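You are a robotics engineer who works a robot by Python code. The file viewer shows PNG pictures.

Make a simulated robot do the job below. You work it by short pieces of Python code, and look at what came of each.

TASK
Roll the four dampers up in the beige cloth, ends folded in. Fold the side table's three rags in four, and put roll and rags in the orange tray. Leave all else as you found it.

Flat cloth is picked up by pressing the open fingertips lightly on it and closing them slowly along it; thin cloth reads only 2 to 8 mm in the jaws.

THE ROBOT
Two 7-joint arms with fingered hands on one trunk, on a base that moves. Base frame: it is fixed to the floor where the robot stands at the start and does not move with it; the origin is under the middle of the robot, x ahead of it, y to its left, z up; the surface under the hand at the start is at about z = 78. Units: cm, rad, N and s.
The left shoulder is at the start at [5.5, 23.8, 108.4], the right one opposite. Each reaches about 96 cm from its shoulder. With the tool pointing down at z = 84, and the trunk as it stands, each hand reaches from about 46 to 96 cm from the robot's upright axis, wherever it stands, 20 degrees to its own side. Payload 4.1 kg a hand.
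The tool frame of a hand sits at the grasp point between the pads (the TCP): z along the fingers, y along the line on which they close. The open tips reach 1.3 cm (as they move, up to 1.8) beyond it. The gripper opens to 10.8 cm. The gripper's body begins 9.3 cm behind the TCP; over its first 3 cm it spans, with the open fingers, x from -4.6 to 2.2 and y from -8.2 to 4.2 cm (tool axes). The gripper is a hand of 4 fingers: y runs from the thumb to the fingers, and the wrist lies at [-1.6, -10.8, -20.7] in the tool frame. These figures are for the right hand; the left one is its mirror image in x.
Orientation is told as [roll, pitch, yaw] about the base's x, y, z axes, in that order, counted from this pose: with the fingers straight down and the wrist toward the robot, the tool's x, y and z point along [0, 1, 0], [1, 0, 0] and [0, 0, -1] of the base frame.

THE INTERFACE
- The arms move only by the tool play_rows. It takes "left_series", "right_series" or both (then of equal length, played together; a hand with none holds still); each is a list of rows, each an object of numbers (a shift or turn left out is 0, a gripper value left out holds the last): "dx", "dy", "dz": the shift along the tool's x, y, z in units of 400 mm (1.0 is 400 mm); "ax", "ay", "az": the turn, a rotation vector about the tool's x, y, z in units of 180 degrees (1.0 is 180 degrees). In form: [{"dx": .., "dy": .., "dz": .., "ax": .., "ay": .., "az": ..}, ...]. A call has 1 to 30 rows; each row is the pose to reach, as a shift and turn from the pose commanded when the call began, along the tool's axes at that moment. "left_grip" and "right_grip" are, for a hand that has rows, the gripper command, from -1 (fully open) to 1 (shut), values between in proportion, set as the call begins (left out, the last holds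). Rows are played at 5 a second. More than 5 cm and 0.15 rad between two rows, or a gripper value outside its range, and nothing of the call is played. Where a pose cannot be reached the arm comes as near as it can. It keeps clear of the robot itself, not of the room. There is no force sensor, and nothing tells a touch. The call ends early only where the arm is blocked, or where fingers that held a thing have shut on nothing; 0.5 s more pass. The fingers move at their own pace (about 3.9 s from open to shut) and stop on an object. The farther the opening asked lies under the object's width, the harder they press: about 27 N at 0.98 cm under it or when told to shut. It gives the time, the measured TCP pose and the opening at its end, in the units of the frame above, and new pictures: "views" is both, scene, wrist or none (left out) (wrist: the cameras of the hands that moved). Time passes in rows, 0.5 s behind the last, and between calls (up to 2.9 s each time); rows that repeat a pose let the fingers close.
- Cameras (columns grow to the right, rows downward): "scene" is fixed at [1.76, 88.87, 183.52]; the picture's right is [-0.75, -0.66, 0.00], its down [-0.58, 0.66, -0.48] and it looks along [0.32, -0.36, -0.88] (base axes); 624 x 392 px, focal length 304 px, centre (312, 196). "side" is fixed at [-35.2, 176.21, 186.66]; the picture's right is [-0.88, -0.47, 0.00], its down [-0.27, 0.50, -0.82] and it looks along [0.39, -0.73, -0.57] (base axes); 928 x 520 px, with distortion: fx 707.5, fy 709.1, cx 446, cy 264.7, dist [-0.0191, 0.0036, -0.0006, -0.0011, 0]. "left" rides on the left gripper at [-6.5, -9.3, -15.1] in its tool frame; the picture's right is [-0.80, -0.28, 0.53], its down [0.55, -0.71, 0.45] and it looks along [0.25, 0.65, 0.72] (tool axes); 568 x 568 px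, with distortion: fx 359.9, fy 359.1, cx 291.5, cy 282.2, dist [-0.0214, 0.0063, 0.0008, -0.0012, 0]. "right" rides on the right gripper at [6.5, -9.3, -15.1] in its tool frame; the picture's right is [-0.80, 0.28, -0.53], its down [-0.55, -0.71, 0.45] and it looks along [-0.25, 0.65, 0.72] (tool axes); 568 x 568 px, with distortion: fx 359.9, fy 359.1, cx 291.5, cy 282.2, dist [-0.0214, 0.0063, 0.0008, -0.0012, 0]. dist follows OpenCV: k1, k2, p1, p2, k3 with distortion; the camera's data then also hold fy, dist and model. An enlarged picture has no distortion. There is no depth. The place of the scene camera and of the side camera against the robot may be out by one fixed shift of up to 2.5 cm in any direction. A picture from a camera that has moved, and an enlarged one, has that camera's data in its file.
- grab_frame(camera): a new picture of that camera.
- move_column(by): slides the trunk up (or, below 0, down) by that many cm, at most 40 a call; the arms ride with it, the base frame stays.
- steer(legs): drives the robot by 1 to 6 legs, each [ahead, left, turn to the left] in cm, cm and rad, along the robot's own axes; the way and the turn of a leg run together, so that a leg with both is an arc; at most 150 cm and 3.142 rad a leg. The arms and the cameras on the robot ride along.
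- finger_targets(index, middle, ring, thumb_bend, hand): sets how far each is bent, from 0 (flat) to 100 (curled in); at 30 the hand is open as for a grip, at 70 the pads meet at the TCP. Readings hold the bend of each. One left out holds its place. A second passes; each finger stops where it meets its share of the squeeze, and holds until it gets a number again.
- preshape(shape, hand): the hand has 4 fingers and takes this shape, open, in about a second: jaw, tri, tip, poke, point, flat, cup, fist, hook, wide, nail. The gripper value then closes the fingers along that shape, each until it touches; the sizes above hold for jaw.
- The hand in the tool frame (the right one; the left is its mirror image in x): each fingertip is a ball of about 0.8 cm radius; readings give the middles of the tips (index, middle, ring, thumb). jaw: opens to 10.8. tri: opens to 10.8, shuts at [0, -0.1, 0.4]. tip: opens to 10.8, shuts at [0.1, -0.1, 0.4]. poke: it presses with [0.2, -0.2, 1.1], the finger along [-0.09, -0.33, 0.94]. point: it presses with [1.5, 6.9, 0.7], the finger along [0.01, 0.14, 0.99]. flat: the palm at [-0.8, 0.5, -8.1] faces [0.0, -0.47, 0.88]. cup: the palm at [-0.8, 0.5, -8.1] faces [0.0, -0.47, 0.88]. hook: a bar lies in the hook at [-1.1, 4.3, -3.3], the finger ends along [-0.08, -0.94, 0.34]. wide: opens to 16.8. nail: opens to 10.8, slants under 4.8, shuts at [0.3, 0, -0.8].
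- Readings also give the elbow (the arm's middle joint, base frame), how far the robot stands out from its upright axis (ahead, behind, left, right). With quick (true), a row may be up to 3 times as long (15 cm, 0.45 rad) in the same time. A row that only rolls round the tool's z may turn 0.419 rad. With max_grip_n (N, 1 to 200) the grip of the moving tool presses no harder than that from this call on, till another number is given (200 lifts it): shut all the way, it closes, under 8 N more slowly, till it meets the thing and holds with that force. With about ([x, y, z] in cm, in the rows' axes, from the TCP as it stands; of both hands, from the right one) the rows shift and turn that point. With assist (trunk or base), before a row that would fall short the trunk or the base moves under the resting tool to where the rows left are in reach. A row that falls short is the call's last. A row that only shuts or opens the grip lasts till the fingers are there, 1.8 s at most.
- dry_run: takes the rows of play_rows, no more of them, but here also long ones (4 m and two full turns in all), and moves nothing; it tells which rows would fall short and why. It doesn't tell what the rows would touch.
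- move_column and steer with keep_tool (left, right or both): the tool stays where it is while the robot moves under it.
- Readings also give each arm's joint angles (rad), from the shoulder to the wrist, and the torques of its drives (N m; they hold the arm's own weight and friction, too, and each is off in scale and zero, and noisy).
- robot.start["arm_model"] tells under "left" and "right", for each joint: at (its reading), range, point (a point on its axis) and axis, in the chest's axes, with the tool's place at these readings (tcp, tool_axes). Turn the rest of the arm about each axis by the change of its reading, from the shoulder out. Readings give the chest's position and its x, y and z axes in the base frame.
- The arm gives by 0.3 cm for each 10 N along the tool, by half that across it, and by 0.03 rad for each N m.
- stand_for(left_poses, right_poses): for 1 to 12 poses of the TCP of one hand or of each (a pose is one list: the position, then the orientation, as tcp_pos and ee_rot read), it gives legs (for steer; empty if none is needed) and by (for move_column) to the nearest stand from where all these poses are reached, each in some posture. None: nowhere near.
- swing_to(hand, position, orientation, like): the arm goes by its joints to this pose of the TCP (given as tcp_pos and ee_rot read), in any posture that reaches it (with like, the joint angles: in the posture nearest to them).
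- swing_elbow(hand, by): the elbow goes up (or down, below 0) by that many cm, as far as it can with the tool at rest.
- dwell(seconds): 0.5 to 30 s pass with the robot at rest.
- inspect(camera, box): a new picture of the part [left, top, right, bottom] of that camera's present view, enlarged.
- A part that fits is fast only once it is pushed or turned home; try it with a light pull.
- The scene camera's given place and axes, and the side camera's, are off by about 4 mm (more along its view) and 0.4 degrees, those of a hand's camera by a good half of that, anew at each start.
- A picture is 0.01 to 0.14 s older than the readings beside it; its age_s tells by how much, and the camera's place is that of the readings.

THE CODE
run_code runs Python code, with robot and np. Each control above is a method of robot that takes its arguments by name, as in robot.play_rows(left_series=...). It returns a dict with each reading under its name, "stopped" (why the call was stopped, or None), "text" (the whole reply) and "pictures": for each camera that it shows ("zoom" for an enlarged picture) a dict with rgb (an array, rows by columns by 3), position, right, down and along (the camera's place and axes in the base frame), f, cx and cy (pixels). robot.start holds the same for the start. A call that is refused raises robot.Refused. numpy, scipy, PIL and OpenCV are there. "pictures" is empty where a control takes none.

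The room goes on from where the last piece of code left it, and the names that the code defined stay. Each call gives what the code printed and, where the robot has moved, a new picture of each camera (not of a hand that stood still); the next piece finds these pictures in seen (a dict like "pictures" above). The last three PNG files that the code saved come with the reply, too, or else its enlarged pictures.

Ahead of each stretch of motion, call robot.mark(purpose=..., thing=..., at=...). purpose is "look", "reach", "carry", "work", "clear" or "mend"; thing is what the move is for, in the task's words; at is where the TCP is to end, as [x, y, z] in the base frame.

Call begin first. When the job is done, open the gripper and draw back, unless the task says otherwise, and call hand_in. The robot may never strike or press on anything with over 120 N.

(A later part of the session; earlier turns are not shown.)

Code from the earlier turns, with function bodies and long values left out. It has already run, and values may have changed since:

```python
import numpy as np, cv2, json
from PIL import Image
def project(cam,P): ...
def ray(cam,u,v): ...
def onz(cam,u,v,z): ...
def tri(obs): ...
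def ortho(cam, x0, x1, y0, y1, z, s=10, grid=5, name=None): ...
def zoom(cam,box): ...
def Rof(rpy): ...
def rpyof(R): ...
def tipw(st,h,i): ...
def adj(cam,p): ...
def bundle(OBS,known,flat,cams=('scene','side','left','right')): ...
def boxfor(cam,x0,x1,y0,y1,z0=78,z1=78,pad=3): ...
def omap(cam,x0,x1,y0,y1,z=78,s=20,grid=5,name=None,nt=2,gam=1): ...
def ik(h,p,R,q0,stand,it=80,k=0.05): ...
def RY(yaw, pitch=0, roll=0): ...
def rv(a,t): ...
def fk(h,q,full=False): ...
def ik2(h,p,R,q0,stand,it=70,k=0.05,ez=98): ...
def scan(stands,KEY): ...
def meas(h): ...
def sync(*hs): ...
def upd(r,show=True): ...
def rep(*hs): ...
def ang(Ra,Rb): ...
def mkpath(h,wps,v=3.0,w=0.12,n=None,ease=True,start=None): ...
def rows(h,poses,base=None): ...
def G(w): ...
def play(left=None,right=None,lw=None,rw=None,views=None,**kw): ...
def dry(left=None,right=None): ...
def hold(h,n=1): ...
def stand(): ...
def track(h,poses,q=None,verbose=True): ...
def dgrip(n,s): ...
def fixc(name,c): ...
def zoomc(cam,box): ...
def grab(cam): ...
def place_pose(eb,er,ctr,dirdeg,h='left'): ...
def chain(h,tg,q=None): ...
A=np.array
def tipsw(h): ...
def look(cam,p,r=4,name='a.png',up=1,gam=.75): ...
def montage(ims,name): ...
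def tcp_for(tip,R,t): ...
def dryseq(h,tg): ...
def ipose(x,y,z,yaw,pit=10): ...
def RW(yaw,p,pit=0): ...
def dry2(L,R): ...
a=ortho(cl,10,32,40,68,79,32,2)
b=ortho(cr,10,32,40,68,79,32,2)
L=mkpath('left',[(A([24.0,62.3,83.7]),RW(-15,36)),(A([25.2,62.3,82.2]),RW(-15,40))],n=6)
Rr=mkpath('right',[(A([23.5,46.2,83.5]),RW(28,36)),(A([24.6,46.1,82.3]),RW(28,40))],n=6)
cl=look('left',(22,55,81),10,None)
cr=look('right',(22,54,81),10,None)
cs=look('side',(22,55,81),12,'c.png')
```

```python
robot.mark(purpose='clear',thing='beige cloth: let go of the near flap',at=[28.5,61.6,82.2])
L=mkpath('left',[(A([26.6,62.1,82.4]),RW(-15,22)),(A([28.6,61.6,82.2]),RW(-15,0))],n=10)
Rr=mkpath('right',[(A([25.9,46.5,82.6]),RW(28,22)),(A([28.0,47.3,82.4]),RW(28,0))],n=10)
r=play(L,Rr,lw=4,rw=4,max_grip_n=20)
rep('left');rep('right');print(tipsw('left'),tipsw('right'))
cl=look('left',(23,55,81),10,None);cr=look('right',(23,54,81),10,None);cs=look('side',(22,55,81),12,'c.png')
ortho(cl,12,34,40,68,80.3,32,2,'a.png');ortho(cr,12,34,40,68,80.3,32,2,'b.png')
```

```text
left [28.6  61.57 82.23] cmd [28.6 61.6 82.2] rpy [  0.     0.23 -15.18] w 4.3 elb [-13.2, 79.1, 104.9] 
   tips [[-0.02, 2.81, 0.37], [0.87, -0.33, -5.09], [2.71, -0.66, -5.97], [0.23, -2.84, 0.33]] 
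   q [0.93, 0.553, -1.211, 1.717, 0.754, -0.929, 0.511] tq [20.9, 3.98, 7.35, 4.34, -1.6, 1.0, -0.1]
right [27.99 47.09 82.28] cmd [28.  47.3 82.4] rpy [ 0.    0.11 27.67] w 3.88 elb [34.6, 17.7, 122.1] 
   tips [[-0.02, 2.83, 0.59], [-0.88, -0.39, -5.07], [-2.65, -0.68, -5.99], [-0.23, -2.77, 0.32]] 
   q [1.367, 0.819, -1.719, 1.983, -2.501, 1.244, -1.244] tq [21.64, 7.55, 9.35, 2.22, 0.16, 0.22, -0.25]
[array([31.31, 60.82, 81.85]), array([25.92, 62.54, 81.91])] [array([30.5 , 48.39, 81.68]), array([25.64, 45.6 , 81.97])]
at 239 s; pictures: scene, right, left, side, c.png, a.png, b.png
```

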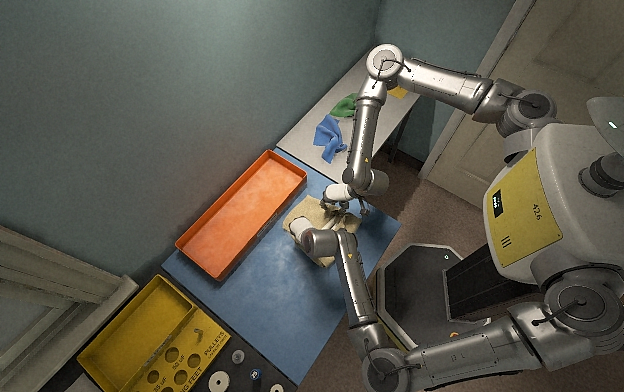

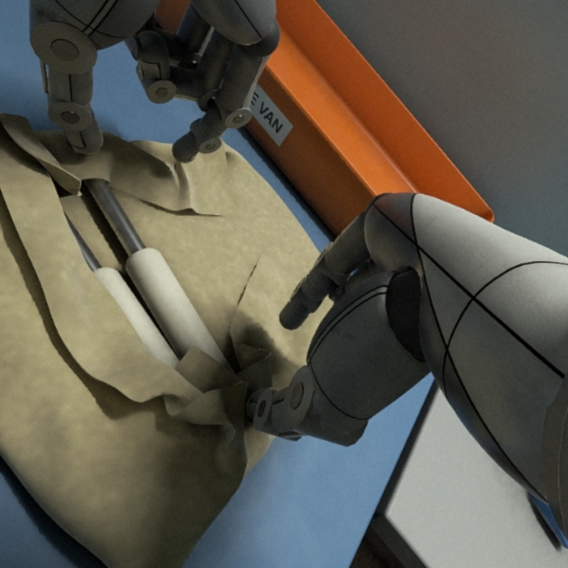

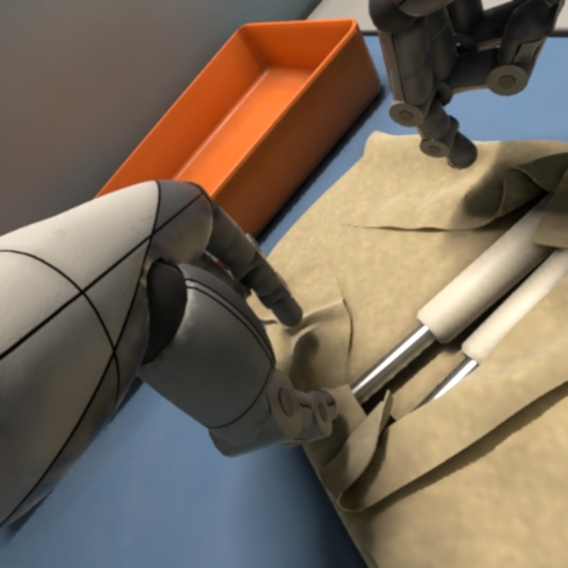

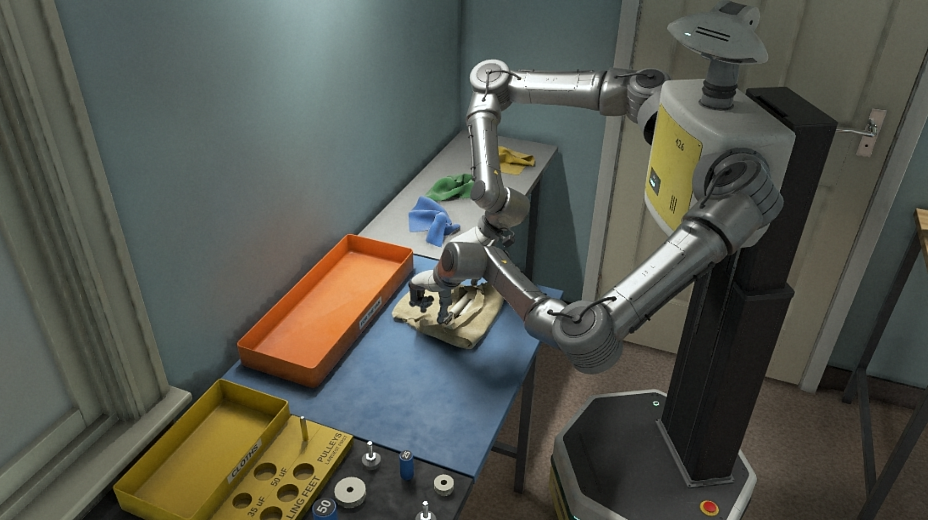

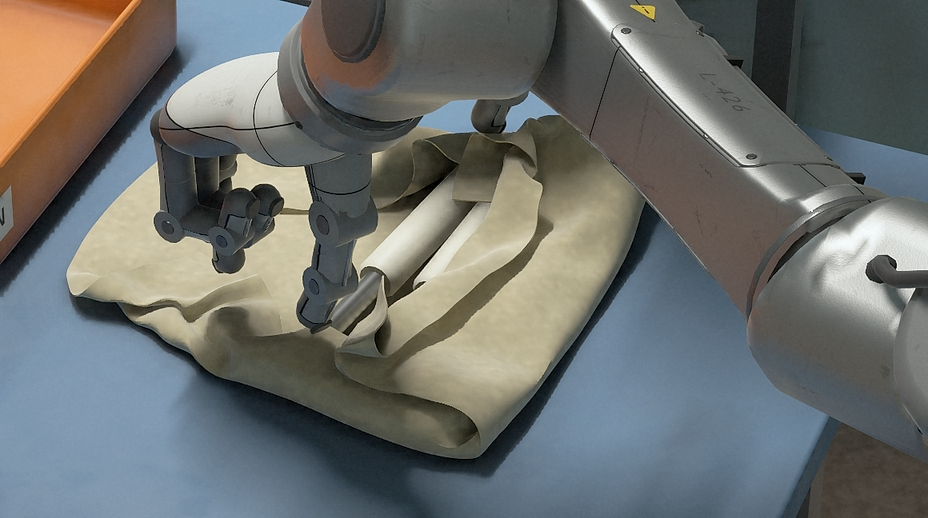

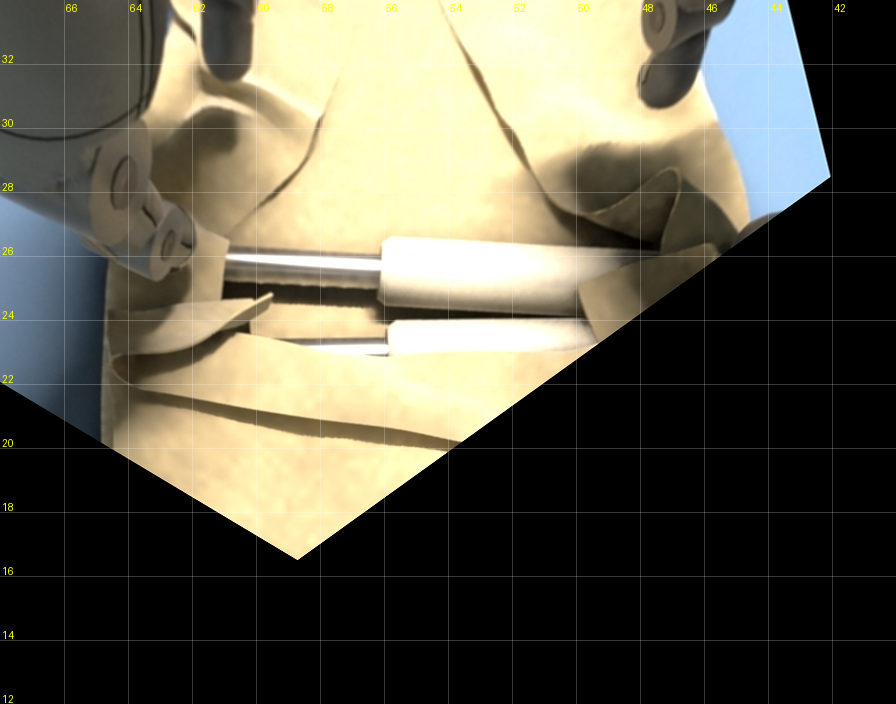

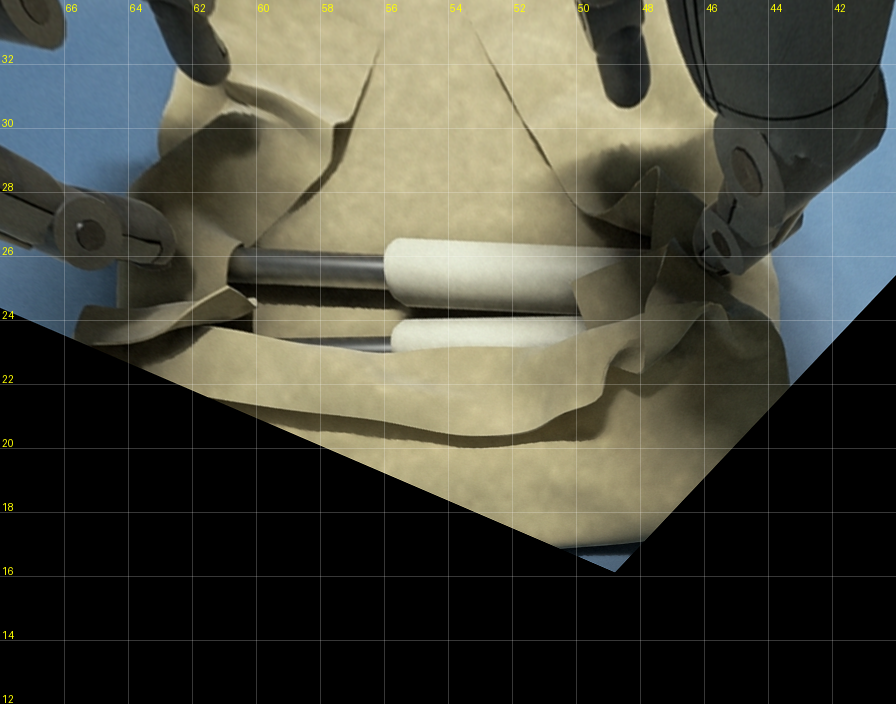

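```python
ims=[]
for z in (81,81.6,82.2):
    a=np.array(ortho(cs,16,28,44,66,z,24,2));b=np.array(ortho(cr,16,28,44,66,z,24,2))
    ims.append(np.hstack([a,b]))
Image.fromarray(np.vstack(ims)).save('a.png')
c=look('side',(22,62,81),4,'b.png')
```

```text
at 239 s; pictures: a.png, b.png
```

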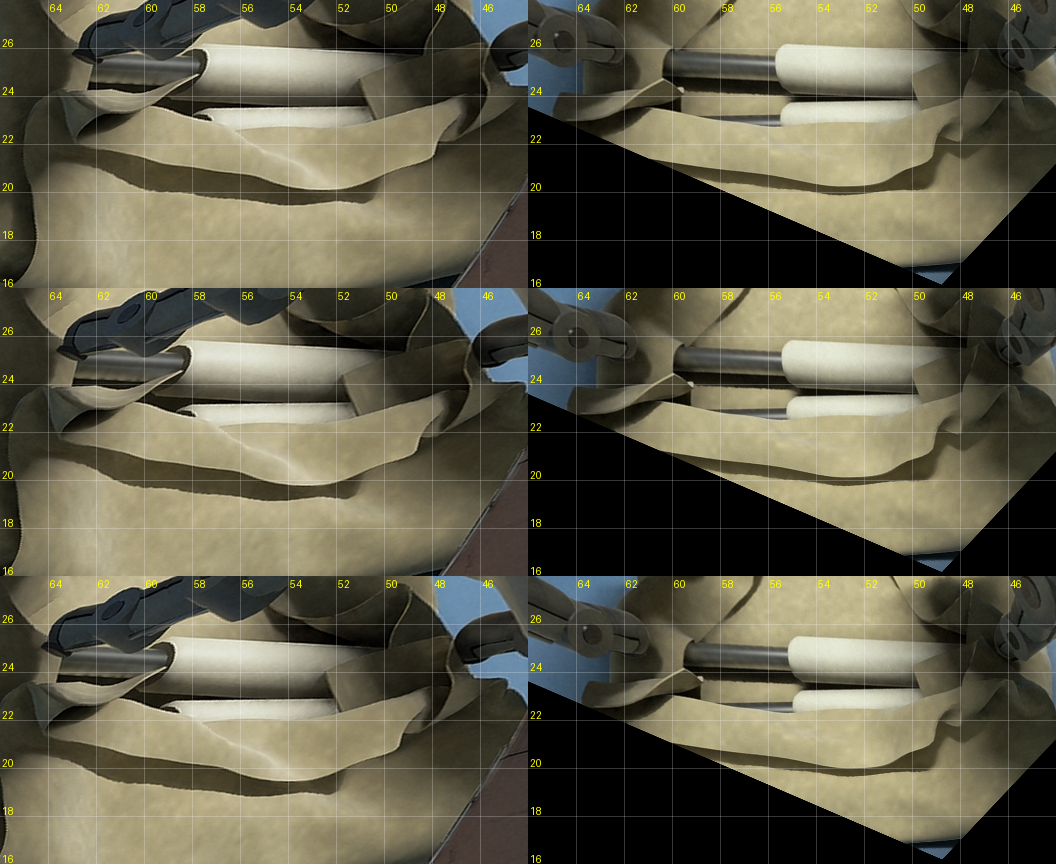

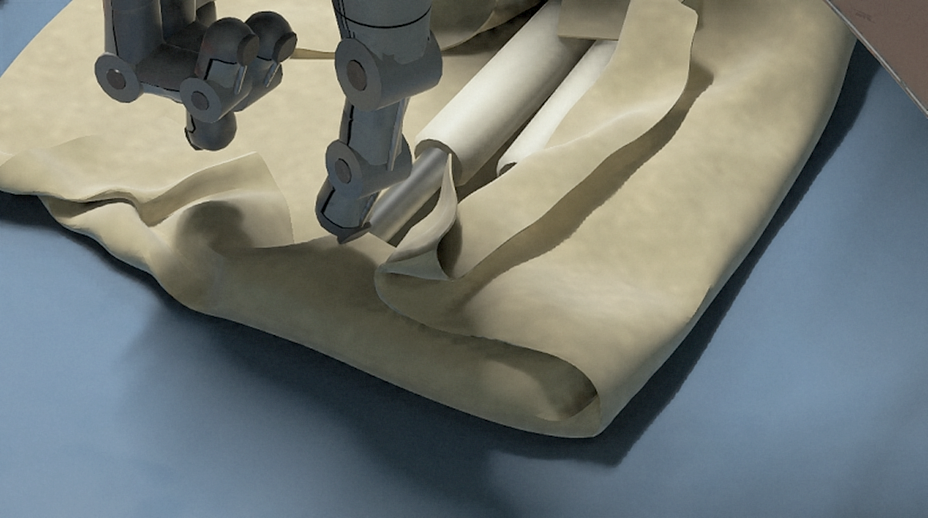

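```python
def tpose(x,y,z,yaw,pit,t=(0.2,-2.84,0.33)):
    R=RY(yaw,pit);return tcp_for((x,y,z),R,t),R
robot.mark(purpose='work',thing='beige cloth: sweep the hem of the near flap forward',at=list(tpose(28.3,56.6,80.8,-15,-12)[0]))
L=mkpath('left',[tpose(25.3,61.8,84.2,-15,-4),tpose(20,57.6,84,-15,-12),tpose(18.7,56.6,82.2,-15,-15),tpose(18.9,56.6,81.1,-15,-15)],v=1.6)
L+=mkpath('left',[tpose(21,56.6,81.1,-15,-15),tpose(25.5,56.6,81.1,-15,-15),tpose(28.3,56.6,80.8,-15,-12)],v=1.0,start=L[-1])
Rr=mkpath('right',[(A([29,45.8,85]),RY(31,0)),(A([32,42.5,87.5]),RY(35,0))],v=1.6)
r=play(L,Rr)
rep('left');rep('right')
cl=look('left',(25,53,81),10,None);cr=look('right',(25,54,81),11,'b.png');cs=look('side',(23,55,81),12,'c.png')
omap('scene',10,48,38,70,80,20,5,'a.png')
```

```text
left [30.93 55.61 81.62] cmd [30.87 55.71 81.71] rpy [ -0.11 -11.69 -15.18] w 4.25 elb [-14.1, 75.5, 99.5] 
   tips [[-0.02, 2.81, 0.37], [0.87, -0.33, -5.09], [2.71, -0.66, -5.97], [0.23, -2.84, 0.33]] 
   q [0.801, 0.452, -1.18, 1.714, 0.452, -0.803, 0.611] tq [19.49, 3.54, 6.85, 6.46, -1.66, 1.11, 0.02]
right [32.04 42.27 87.29] cmd [32.  42.5 87.5] rpy [ 0.11 -0.17 35.01] w 3.88 elb [34.8, 10.1, 128.0] 
   tips [[-0.02, 2.83, 0.59], [-0.88, -0.39, -5.07], [-2.65, -0.68, -5.99], [-0.23, -2.77, 0.32]] 
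   q [1.464, 1.059, -1.772, 2.077, -2.45, 1.044, -1.433] tq [20.37, 7.62, 10.17, 2.17, -0.03, 0.06, -0.22]
at 245 s; pictures: scene, right, left, side, b.png, c.png, a.png
```

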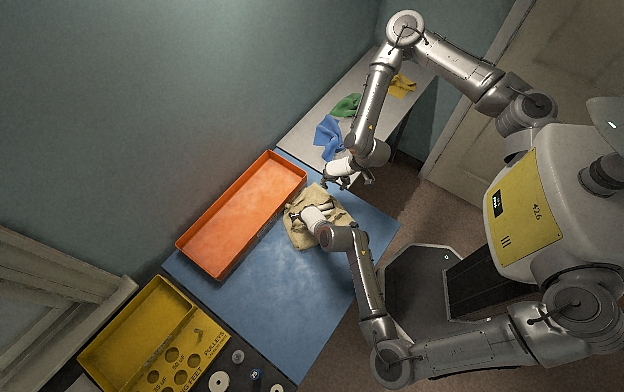

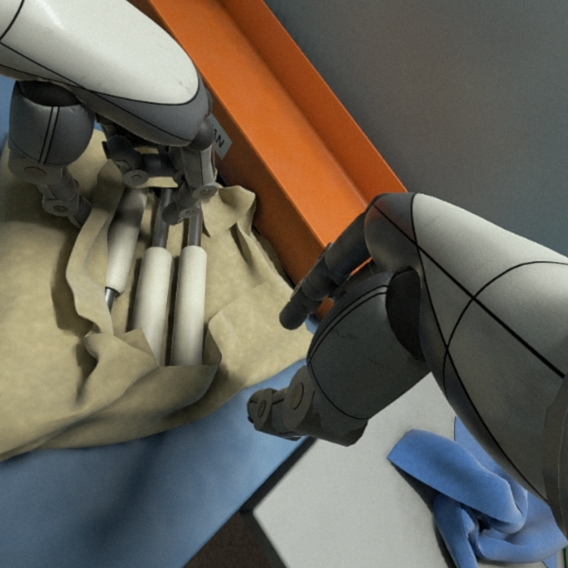

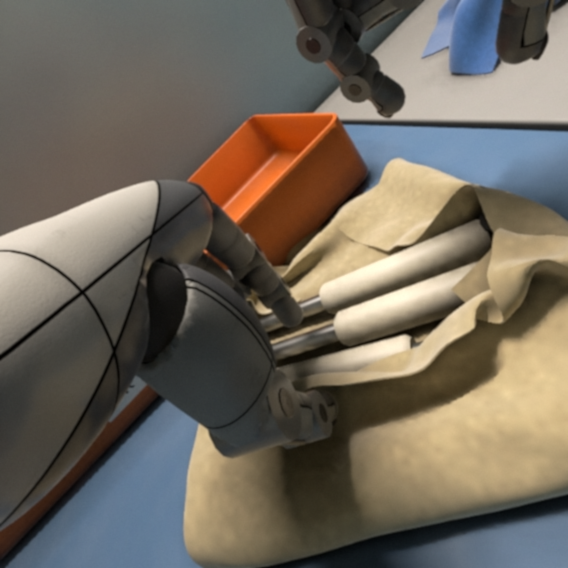

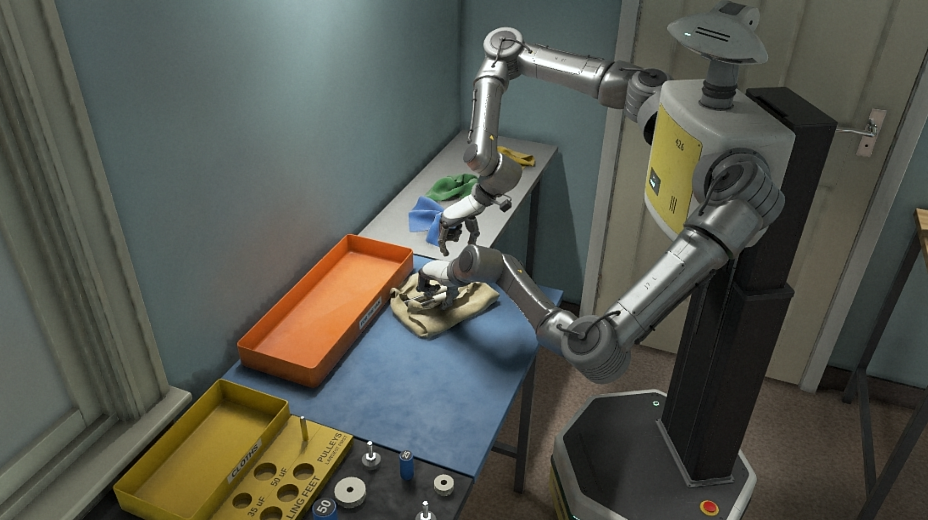

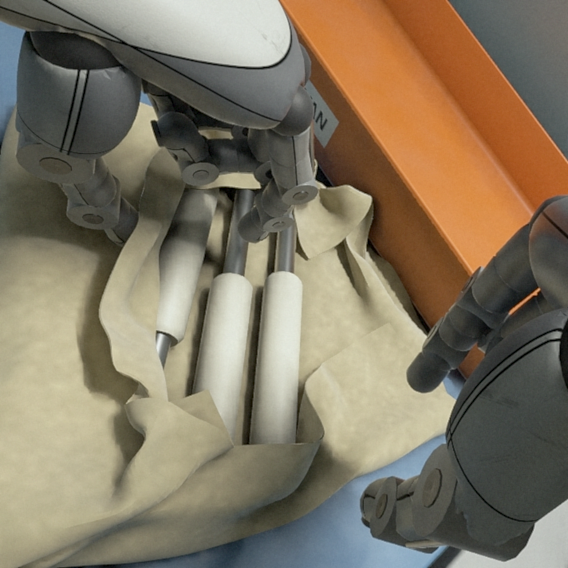

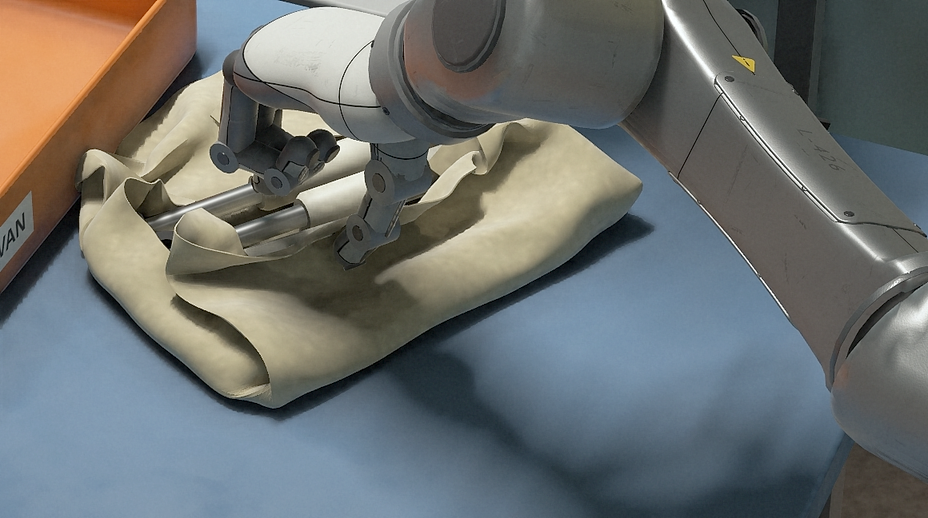

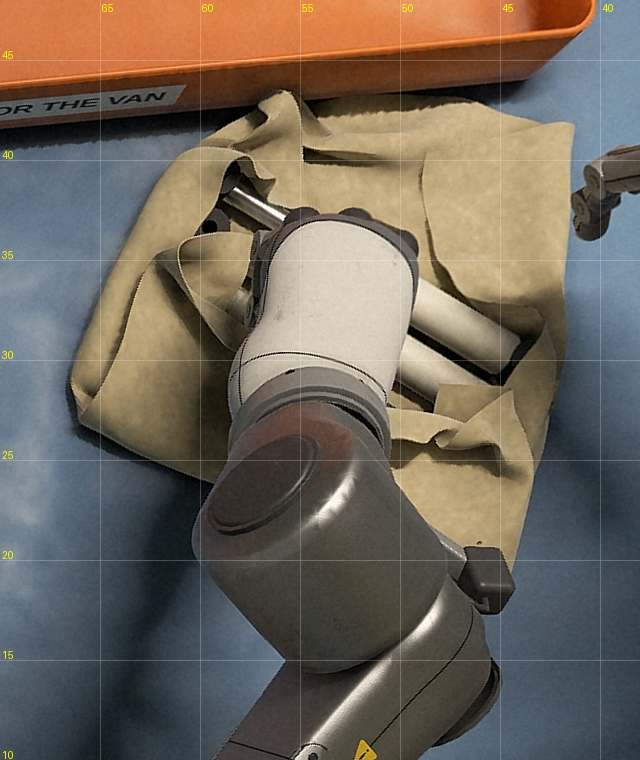

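```python
rep('left');print(tipsw('left'))
cr=look('right',(28,53,80),14,None)
ortho(cr,14,46,38,70,79.5,28,2,'a.png')
omap('side',14,46,38,70,79.5,28,2,'b.png')
cl=look('left',(28,54,80),7,'c.png')
```

```text
left [30.93 55.61 81.62] cmd [30.87 55.71 81.71] rpy [ -0.11 -11.69 -15.18] w 4.25 elb [-14.1, 75.5, 99.5] 
   tips [[-0.02, 2.81, 0.37], [0.87, -0.33, -5.09], [2.71, -0.66, -5.97], [0.23, -2.84, 0.33]] 
   q [0.801, 0.452, -1.18, 1.714, 0.452, -0.803, 0.611] tq [19.49, 3.54, 6.85, 6.46, -1.66, 1.11, 0.02]
[array([33.65, 54.85, 81.83]), array([28.37, 56.54, 80.72])]
at 245 s; pictures: a.png, b.png, c.png
```

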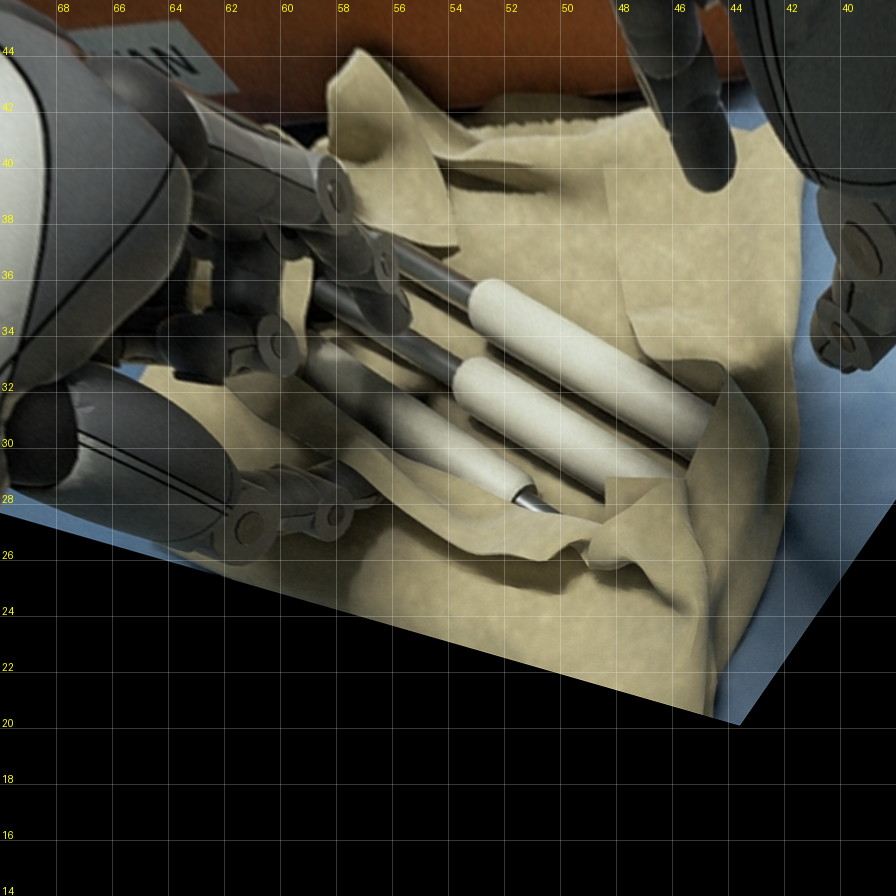

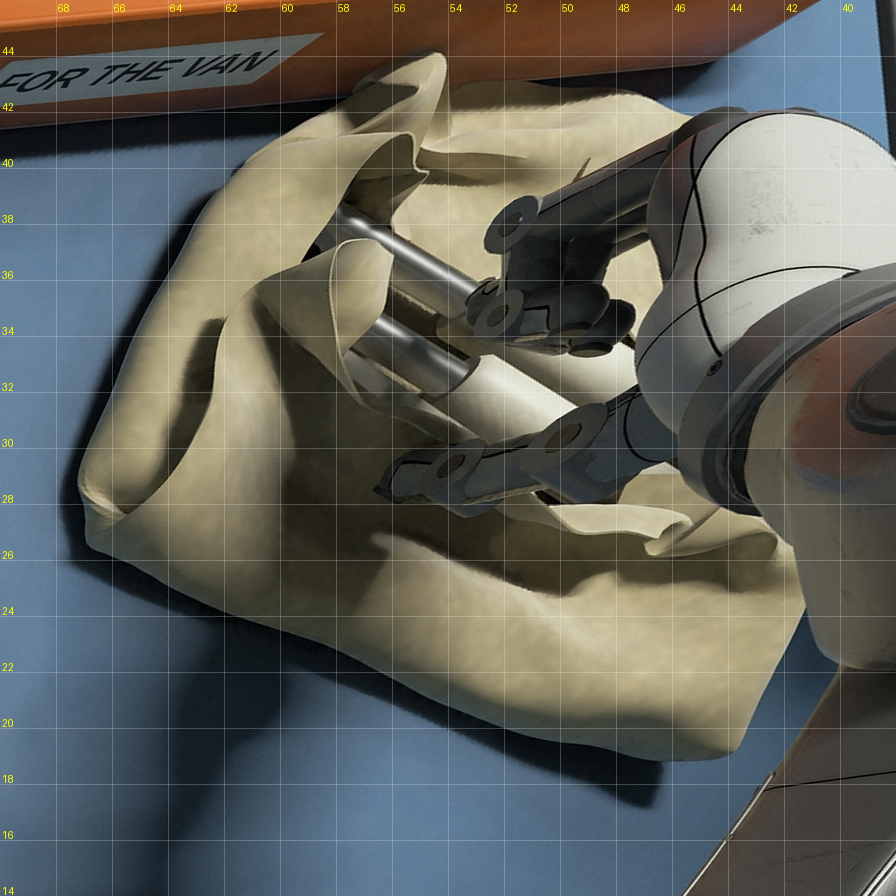

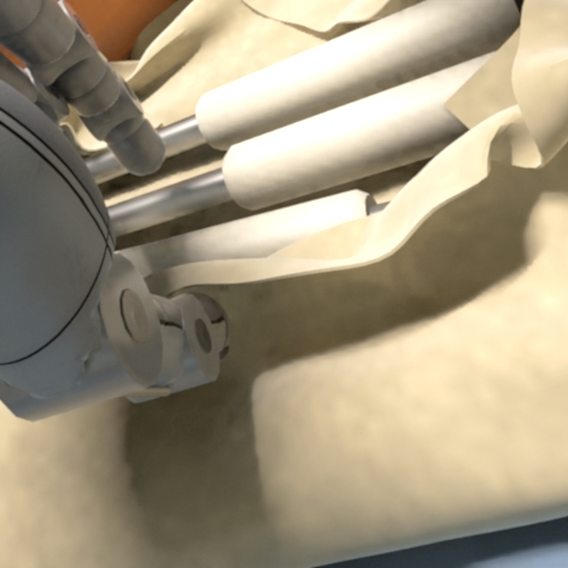

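```python
print(tri([(cl,256,372),(cs,378,281)]))
def ip(x,y,z,yaw,pit=6,t=(0,2.82,.42)):
    R=RY(yaw,pit);return tcp_for((x,y,z),R,t),R
robot.mark(purpose='mend',thing='beige cloth: draw the parcel back from the tray by its near fold',at=list(ip(12.8,61.2,78.8,-20)[0]))
L=mkpath('left',[tpose(27.2,57,83.2,-15,-10),ip(27.5,58.5,85,-18,0),ip(24.5,60.3,83,-20),ip(24.5,60.3,79.3,-20)],n=14)
Rr=mkpath('right',[ip(27,45.5,86.5,33,3),ip(20.3,47.2,83.5,30),ip(20.3,47.2,79.3,30)],n=14)
L+=[ip(24.5,60.3,78.85,-20)];Rr+=[ip(20.3,47.2,78.85,30)]
r=play(L,Rr)
rep('left');rep('right');print(tipsw('left'),tipsw('right'))
cl=look('left',(24,54,80),10,'a.png');cr=look('right',(24,54,80),11,'b.png')
```

```text
(array([27.19, 56.02, 79.  ]), array([0.1, 0.1]))
left [21.82 61.21 79.64] cmd [21.91 61.24 79.56] rpy [  0.11   5.79 -20.11] w 4.33 elb [-16.4, 80.8, 104.9] 
   tips [[-0.02, 2.81, 0.37], [0.87, -0.33, -5.09], [2.71, -0.66, -5.97], [0.23, -2.84, 0.33]] 
   q [0.892, 0.639, -1.272, 1.85, 0.785, -0.972, 0.469] tq [18.93, 4.4, 7.11, 4.05, -1.31, 0.54, -0.03]
right [17.89 45.77 79.68] cmd [17.91 45.82 79.56] rpy [ 0.    5.39 30.02] w 3.65 elb [33.4, 21.8, 118.4] 
   tips [[0.03, 2.65, 0.51], [-0.88, -0.39, -5.07], [-2.65, -0.68, -5.99], [-0.23, -2.77, 0.32]] 
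   q [1.314, 0.681, -1.731, 2.087, -2.501, 1.375, -1.129] tq [15.84, 6.9, 6.03, 2.34, 0.89, -0.08, -0.38]
[array([24.4 , 60.24, 78.99]), array([19.21, 62.41, 79.6 ])] [array([20.12, 47.09, 78.92]), array([15.59, 44.18, 79.62])]
at 248 s; pictures: scene, right, left, side, a.png, b.png
```

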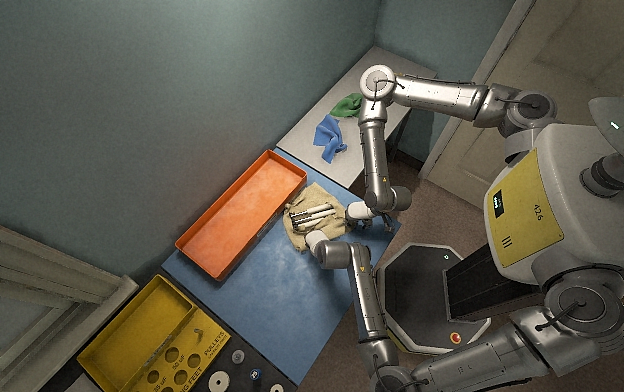

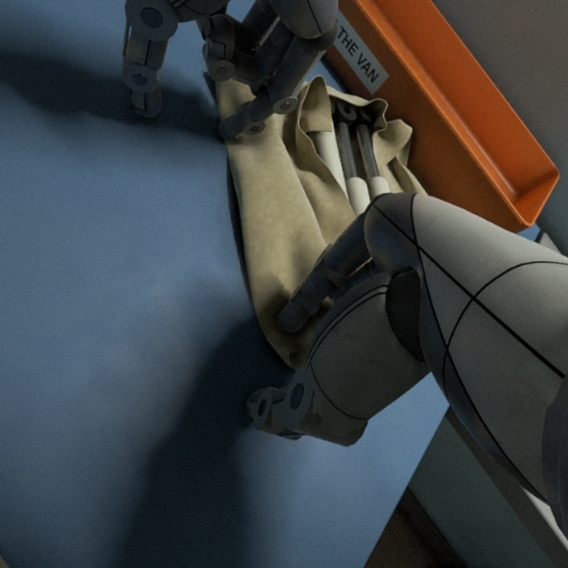

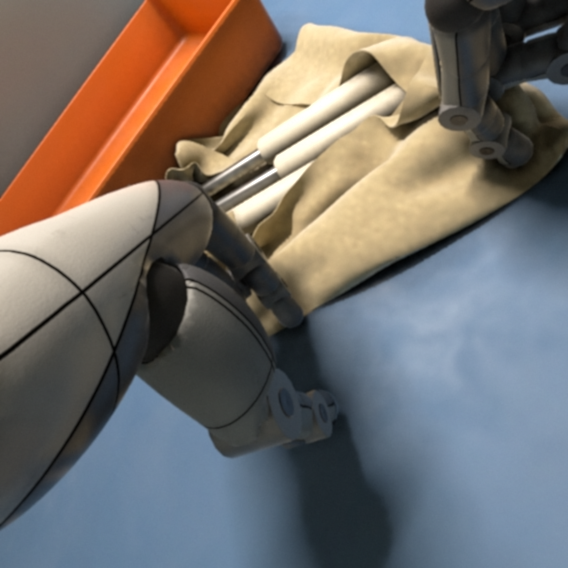

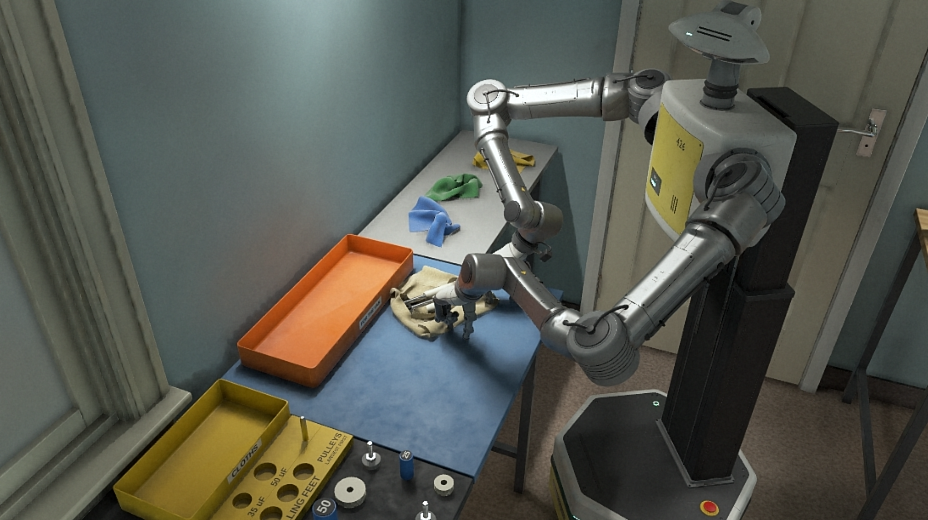

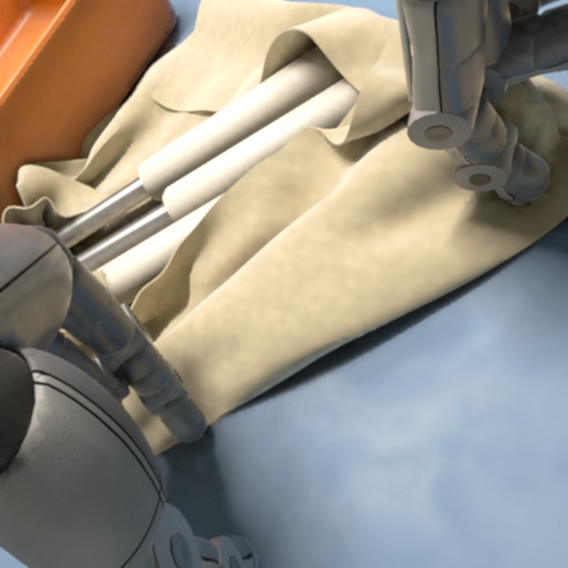

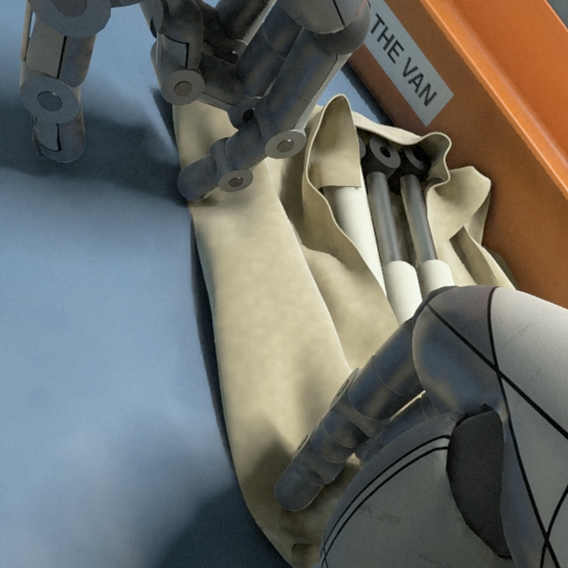

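```python
c1=look('left',(24.4,60.2,78.5),3,'a.png');c2=look('right',(24.4,60.2,78.5),3.5,'b.png')
ortho(c2,20,30,55,66,78.2,60,1,'c.png')
```

```text
at 248 s; pictures: a.png, b.png, c.png
```

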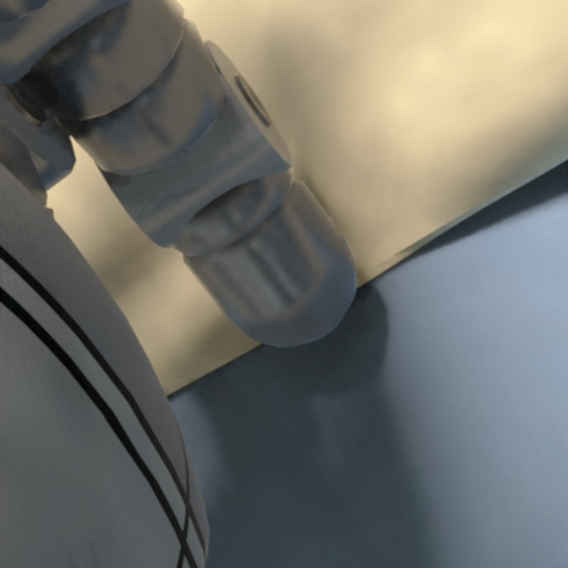

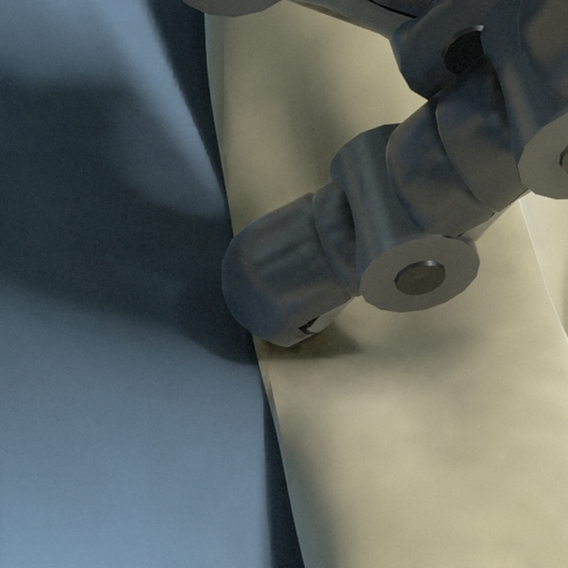

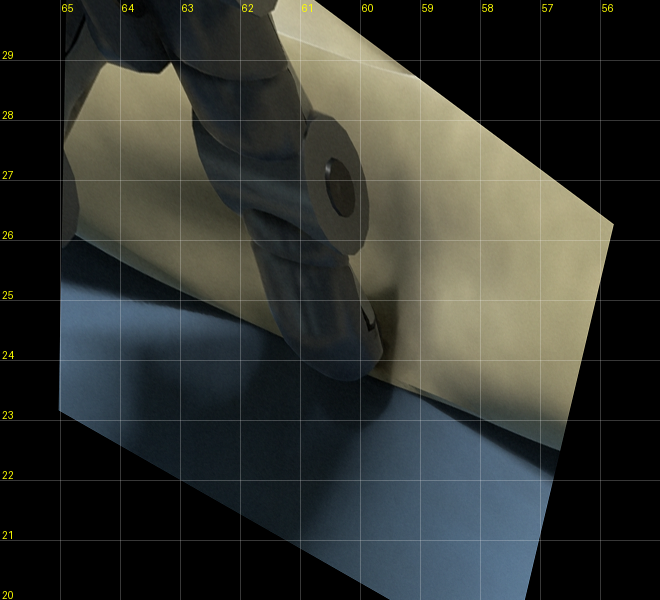

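```python
L=mkpath('left',[ip(18.5,60.9,78.82,-20),ip(11.6,61.1,78.82,-20)],n=14)
Rr=mkpath('right',[ip(17.3,47.25,78.82,30),ip(12.9,47.4,78.82,30)],n=14)
r=play(L,Rr)
rep('left');rep('right')
cl=look('left',(20,54,80),13,'a.png');cr=look('right',(20,54,80),13,'b.png')
omap('scene',6,46,38,70,79.5,22,5,'c.png')
```

```text
left [ 8.95 62.05 79.62] cmd [ 9.01 62.04 79.53] rpy [  0.     5.79 -20.11] w 4.25 elb [-27.8, 84.1, 105.0] 
   tips [[-0.06, 2.63, 0.42], [0.87, -0.33, -5.09], [2.71, -0.66, -5.97], [0.23, -2.84, 0.33]] 
   q [0.702, 0.89, -1.279, 2.197, 0.616, -0.988, 0.555] tq [15.03, 6.75, 5.46, 5.94, -1.22, 0.22, -0.02]
right [10.62 46.   79.67] cmd [10.51 46.02 79.53] rpy [-0.23  5.1  29.79] w 3.83 elb [31.0, 26.8, 115.0] 
   tips [[0.02, 2.78, 0.46], [-0.88, -0.39, -5.07], [-2.65, -0.68, -5.99], [-0.23, -2.77, 0.32]] 
   q [1.279, 0.513, -1.714, 2.154, -2.52, 1.58, -0.995] tq [13.74, 3.05, 5.83, 4.73, 1.24, -1.09, -0.32]
at 251 s; pictures: scene, right, left, side, a.png, b.png, c.png
```

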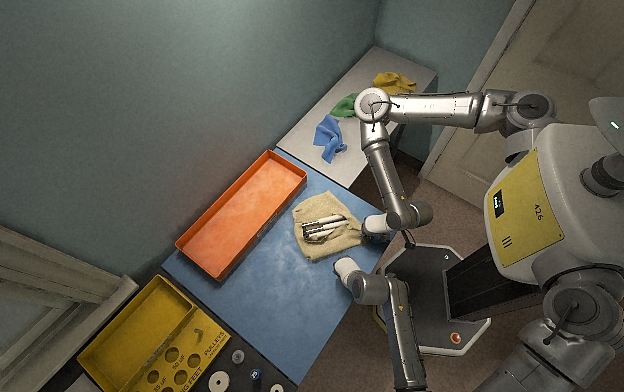

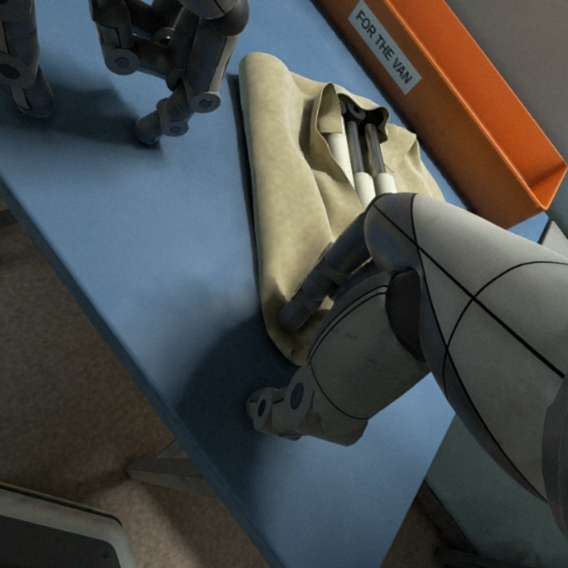

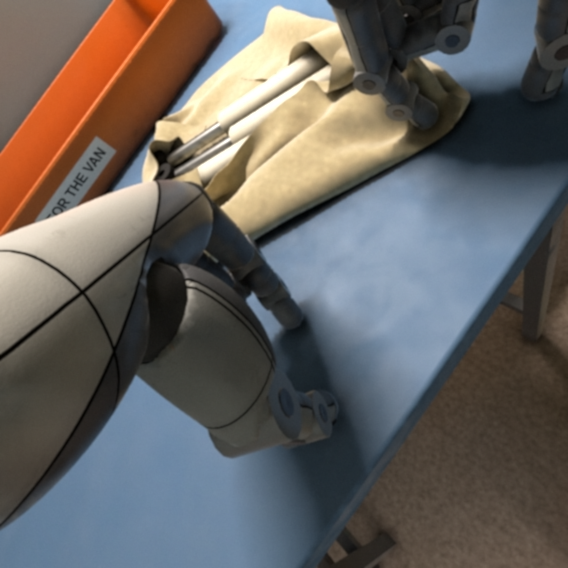

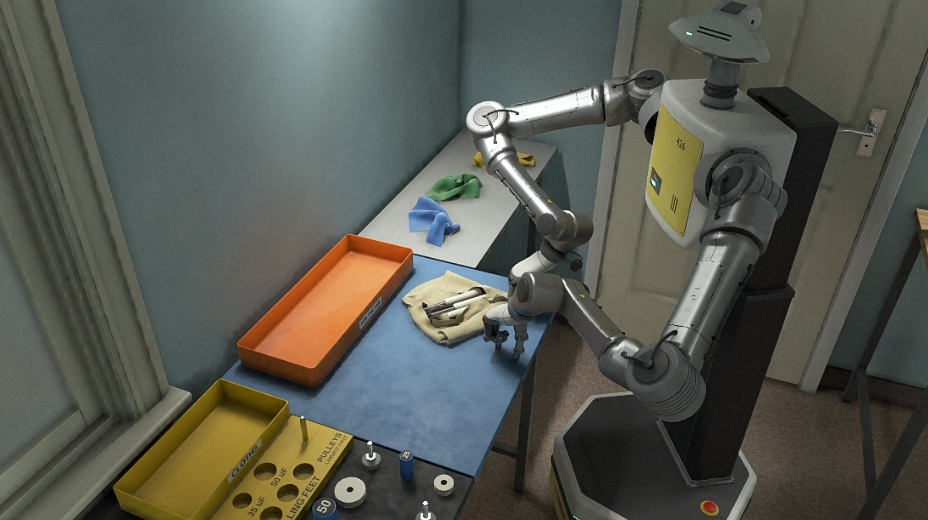

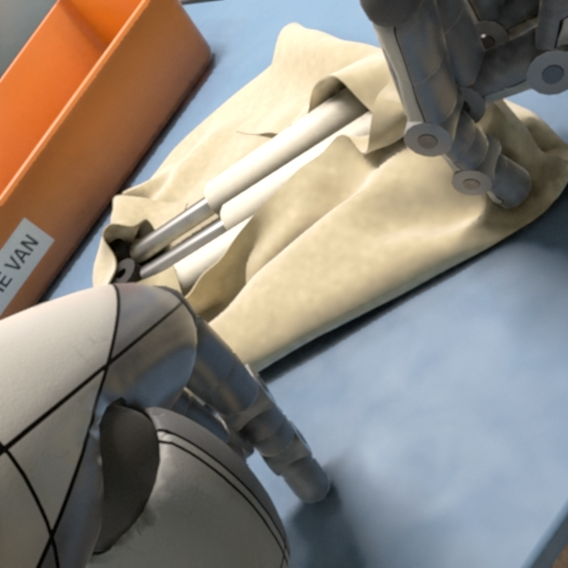

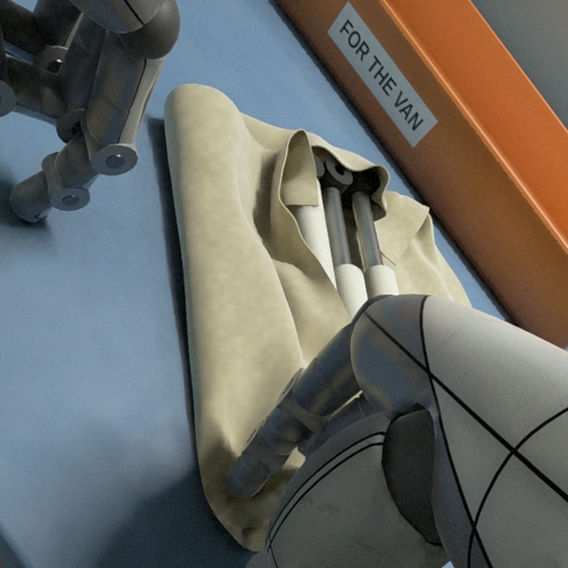

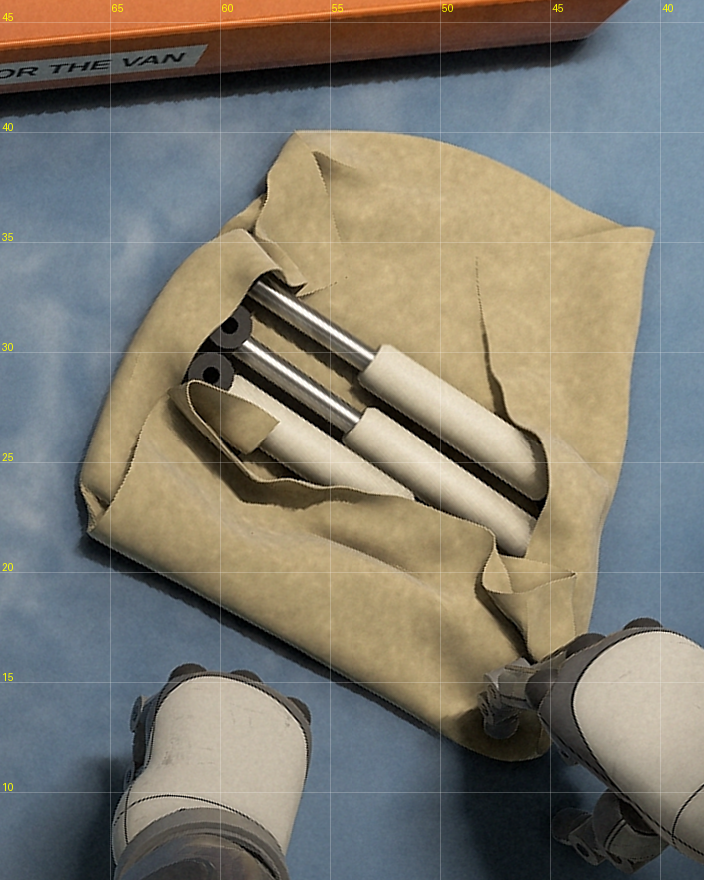

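```python
cs=look('side',(26,55,79.5),10,'a.png')
c2=look('scene',(27,58,79.5),7,'b.png',up=2)
c3=look('right',(29,60,79.5),6,'c.png')
```

```text
at 251 s; pictures: a.png, b.png, c.png
```

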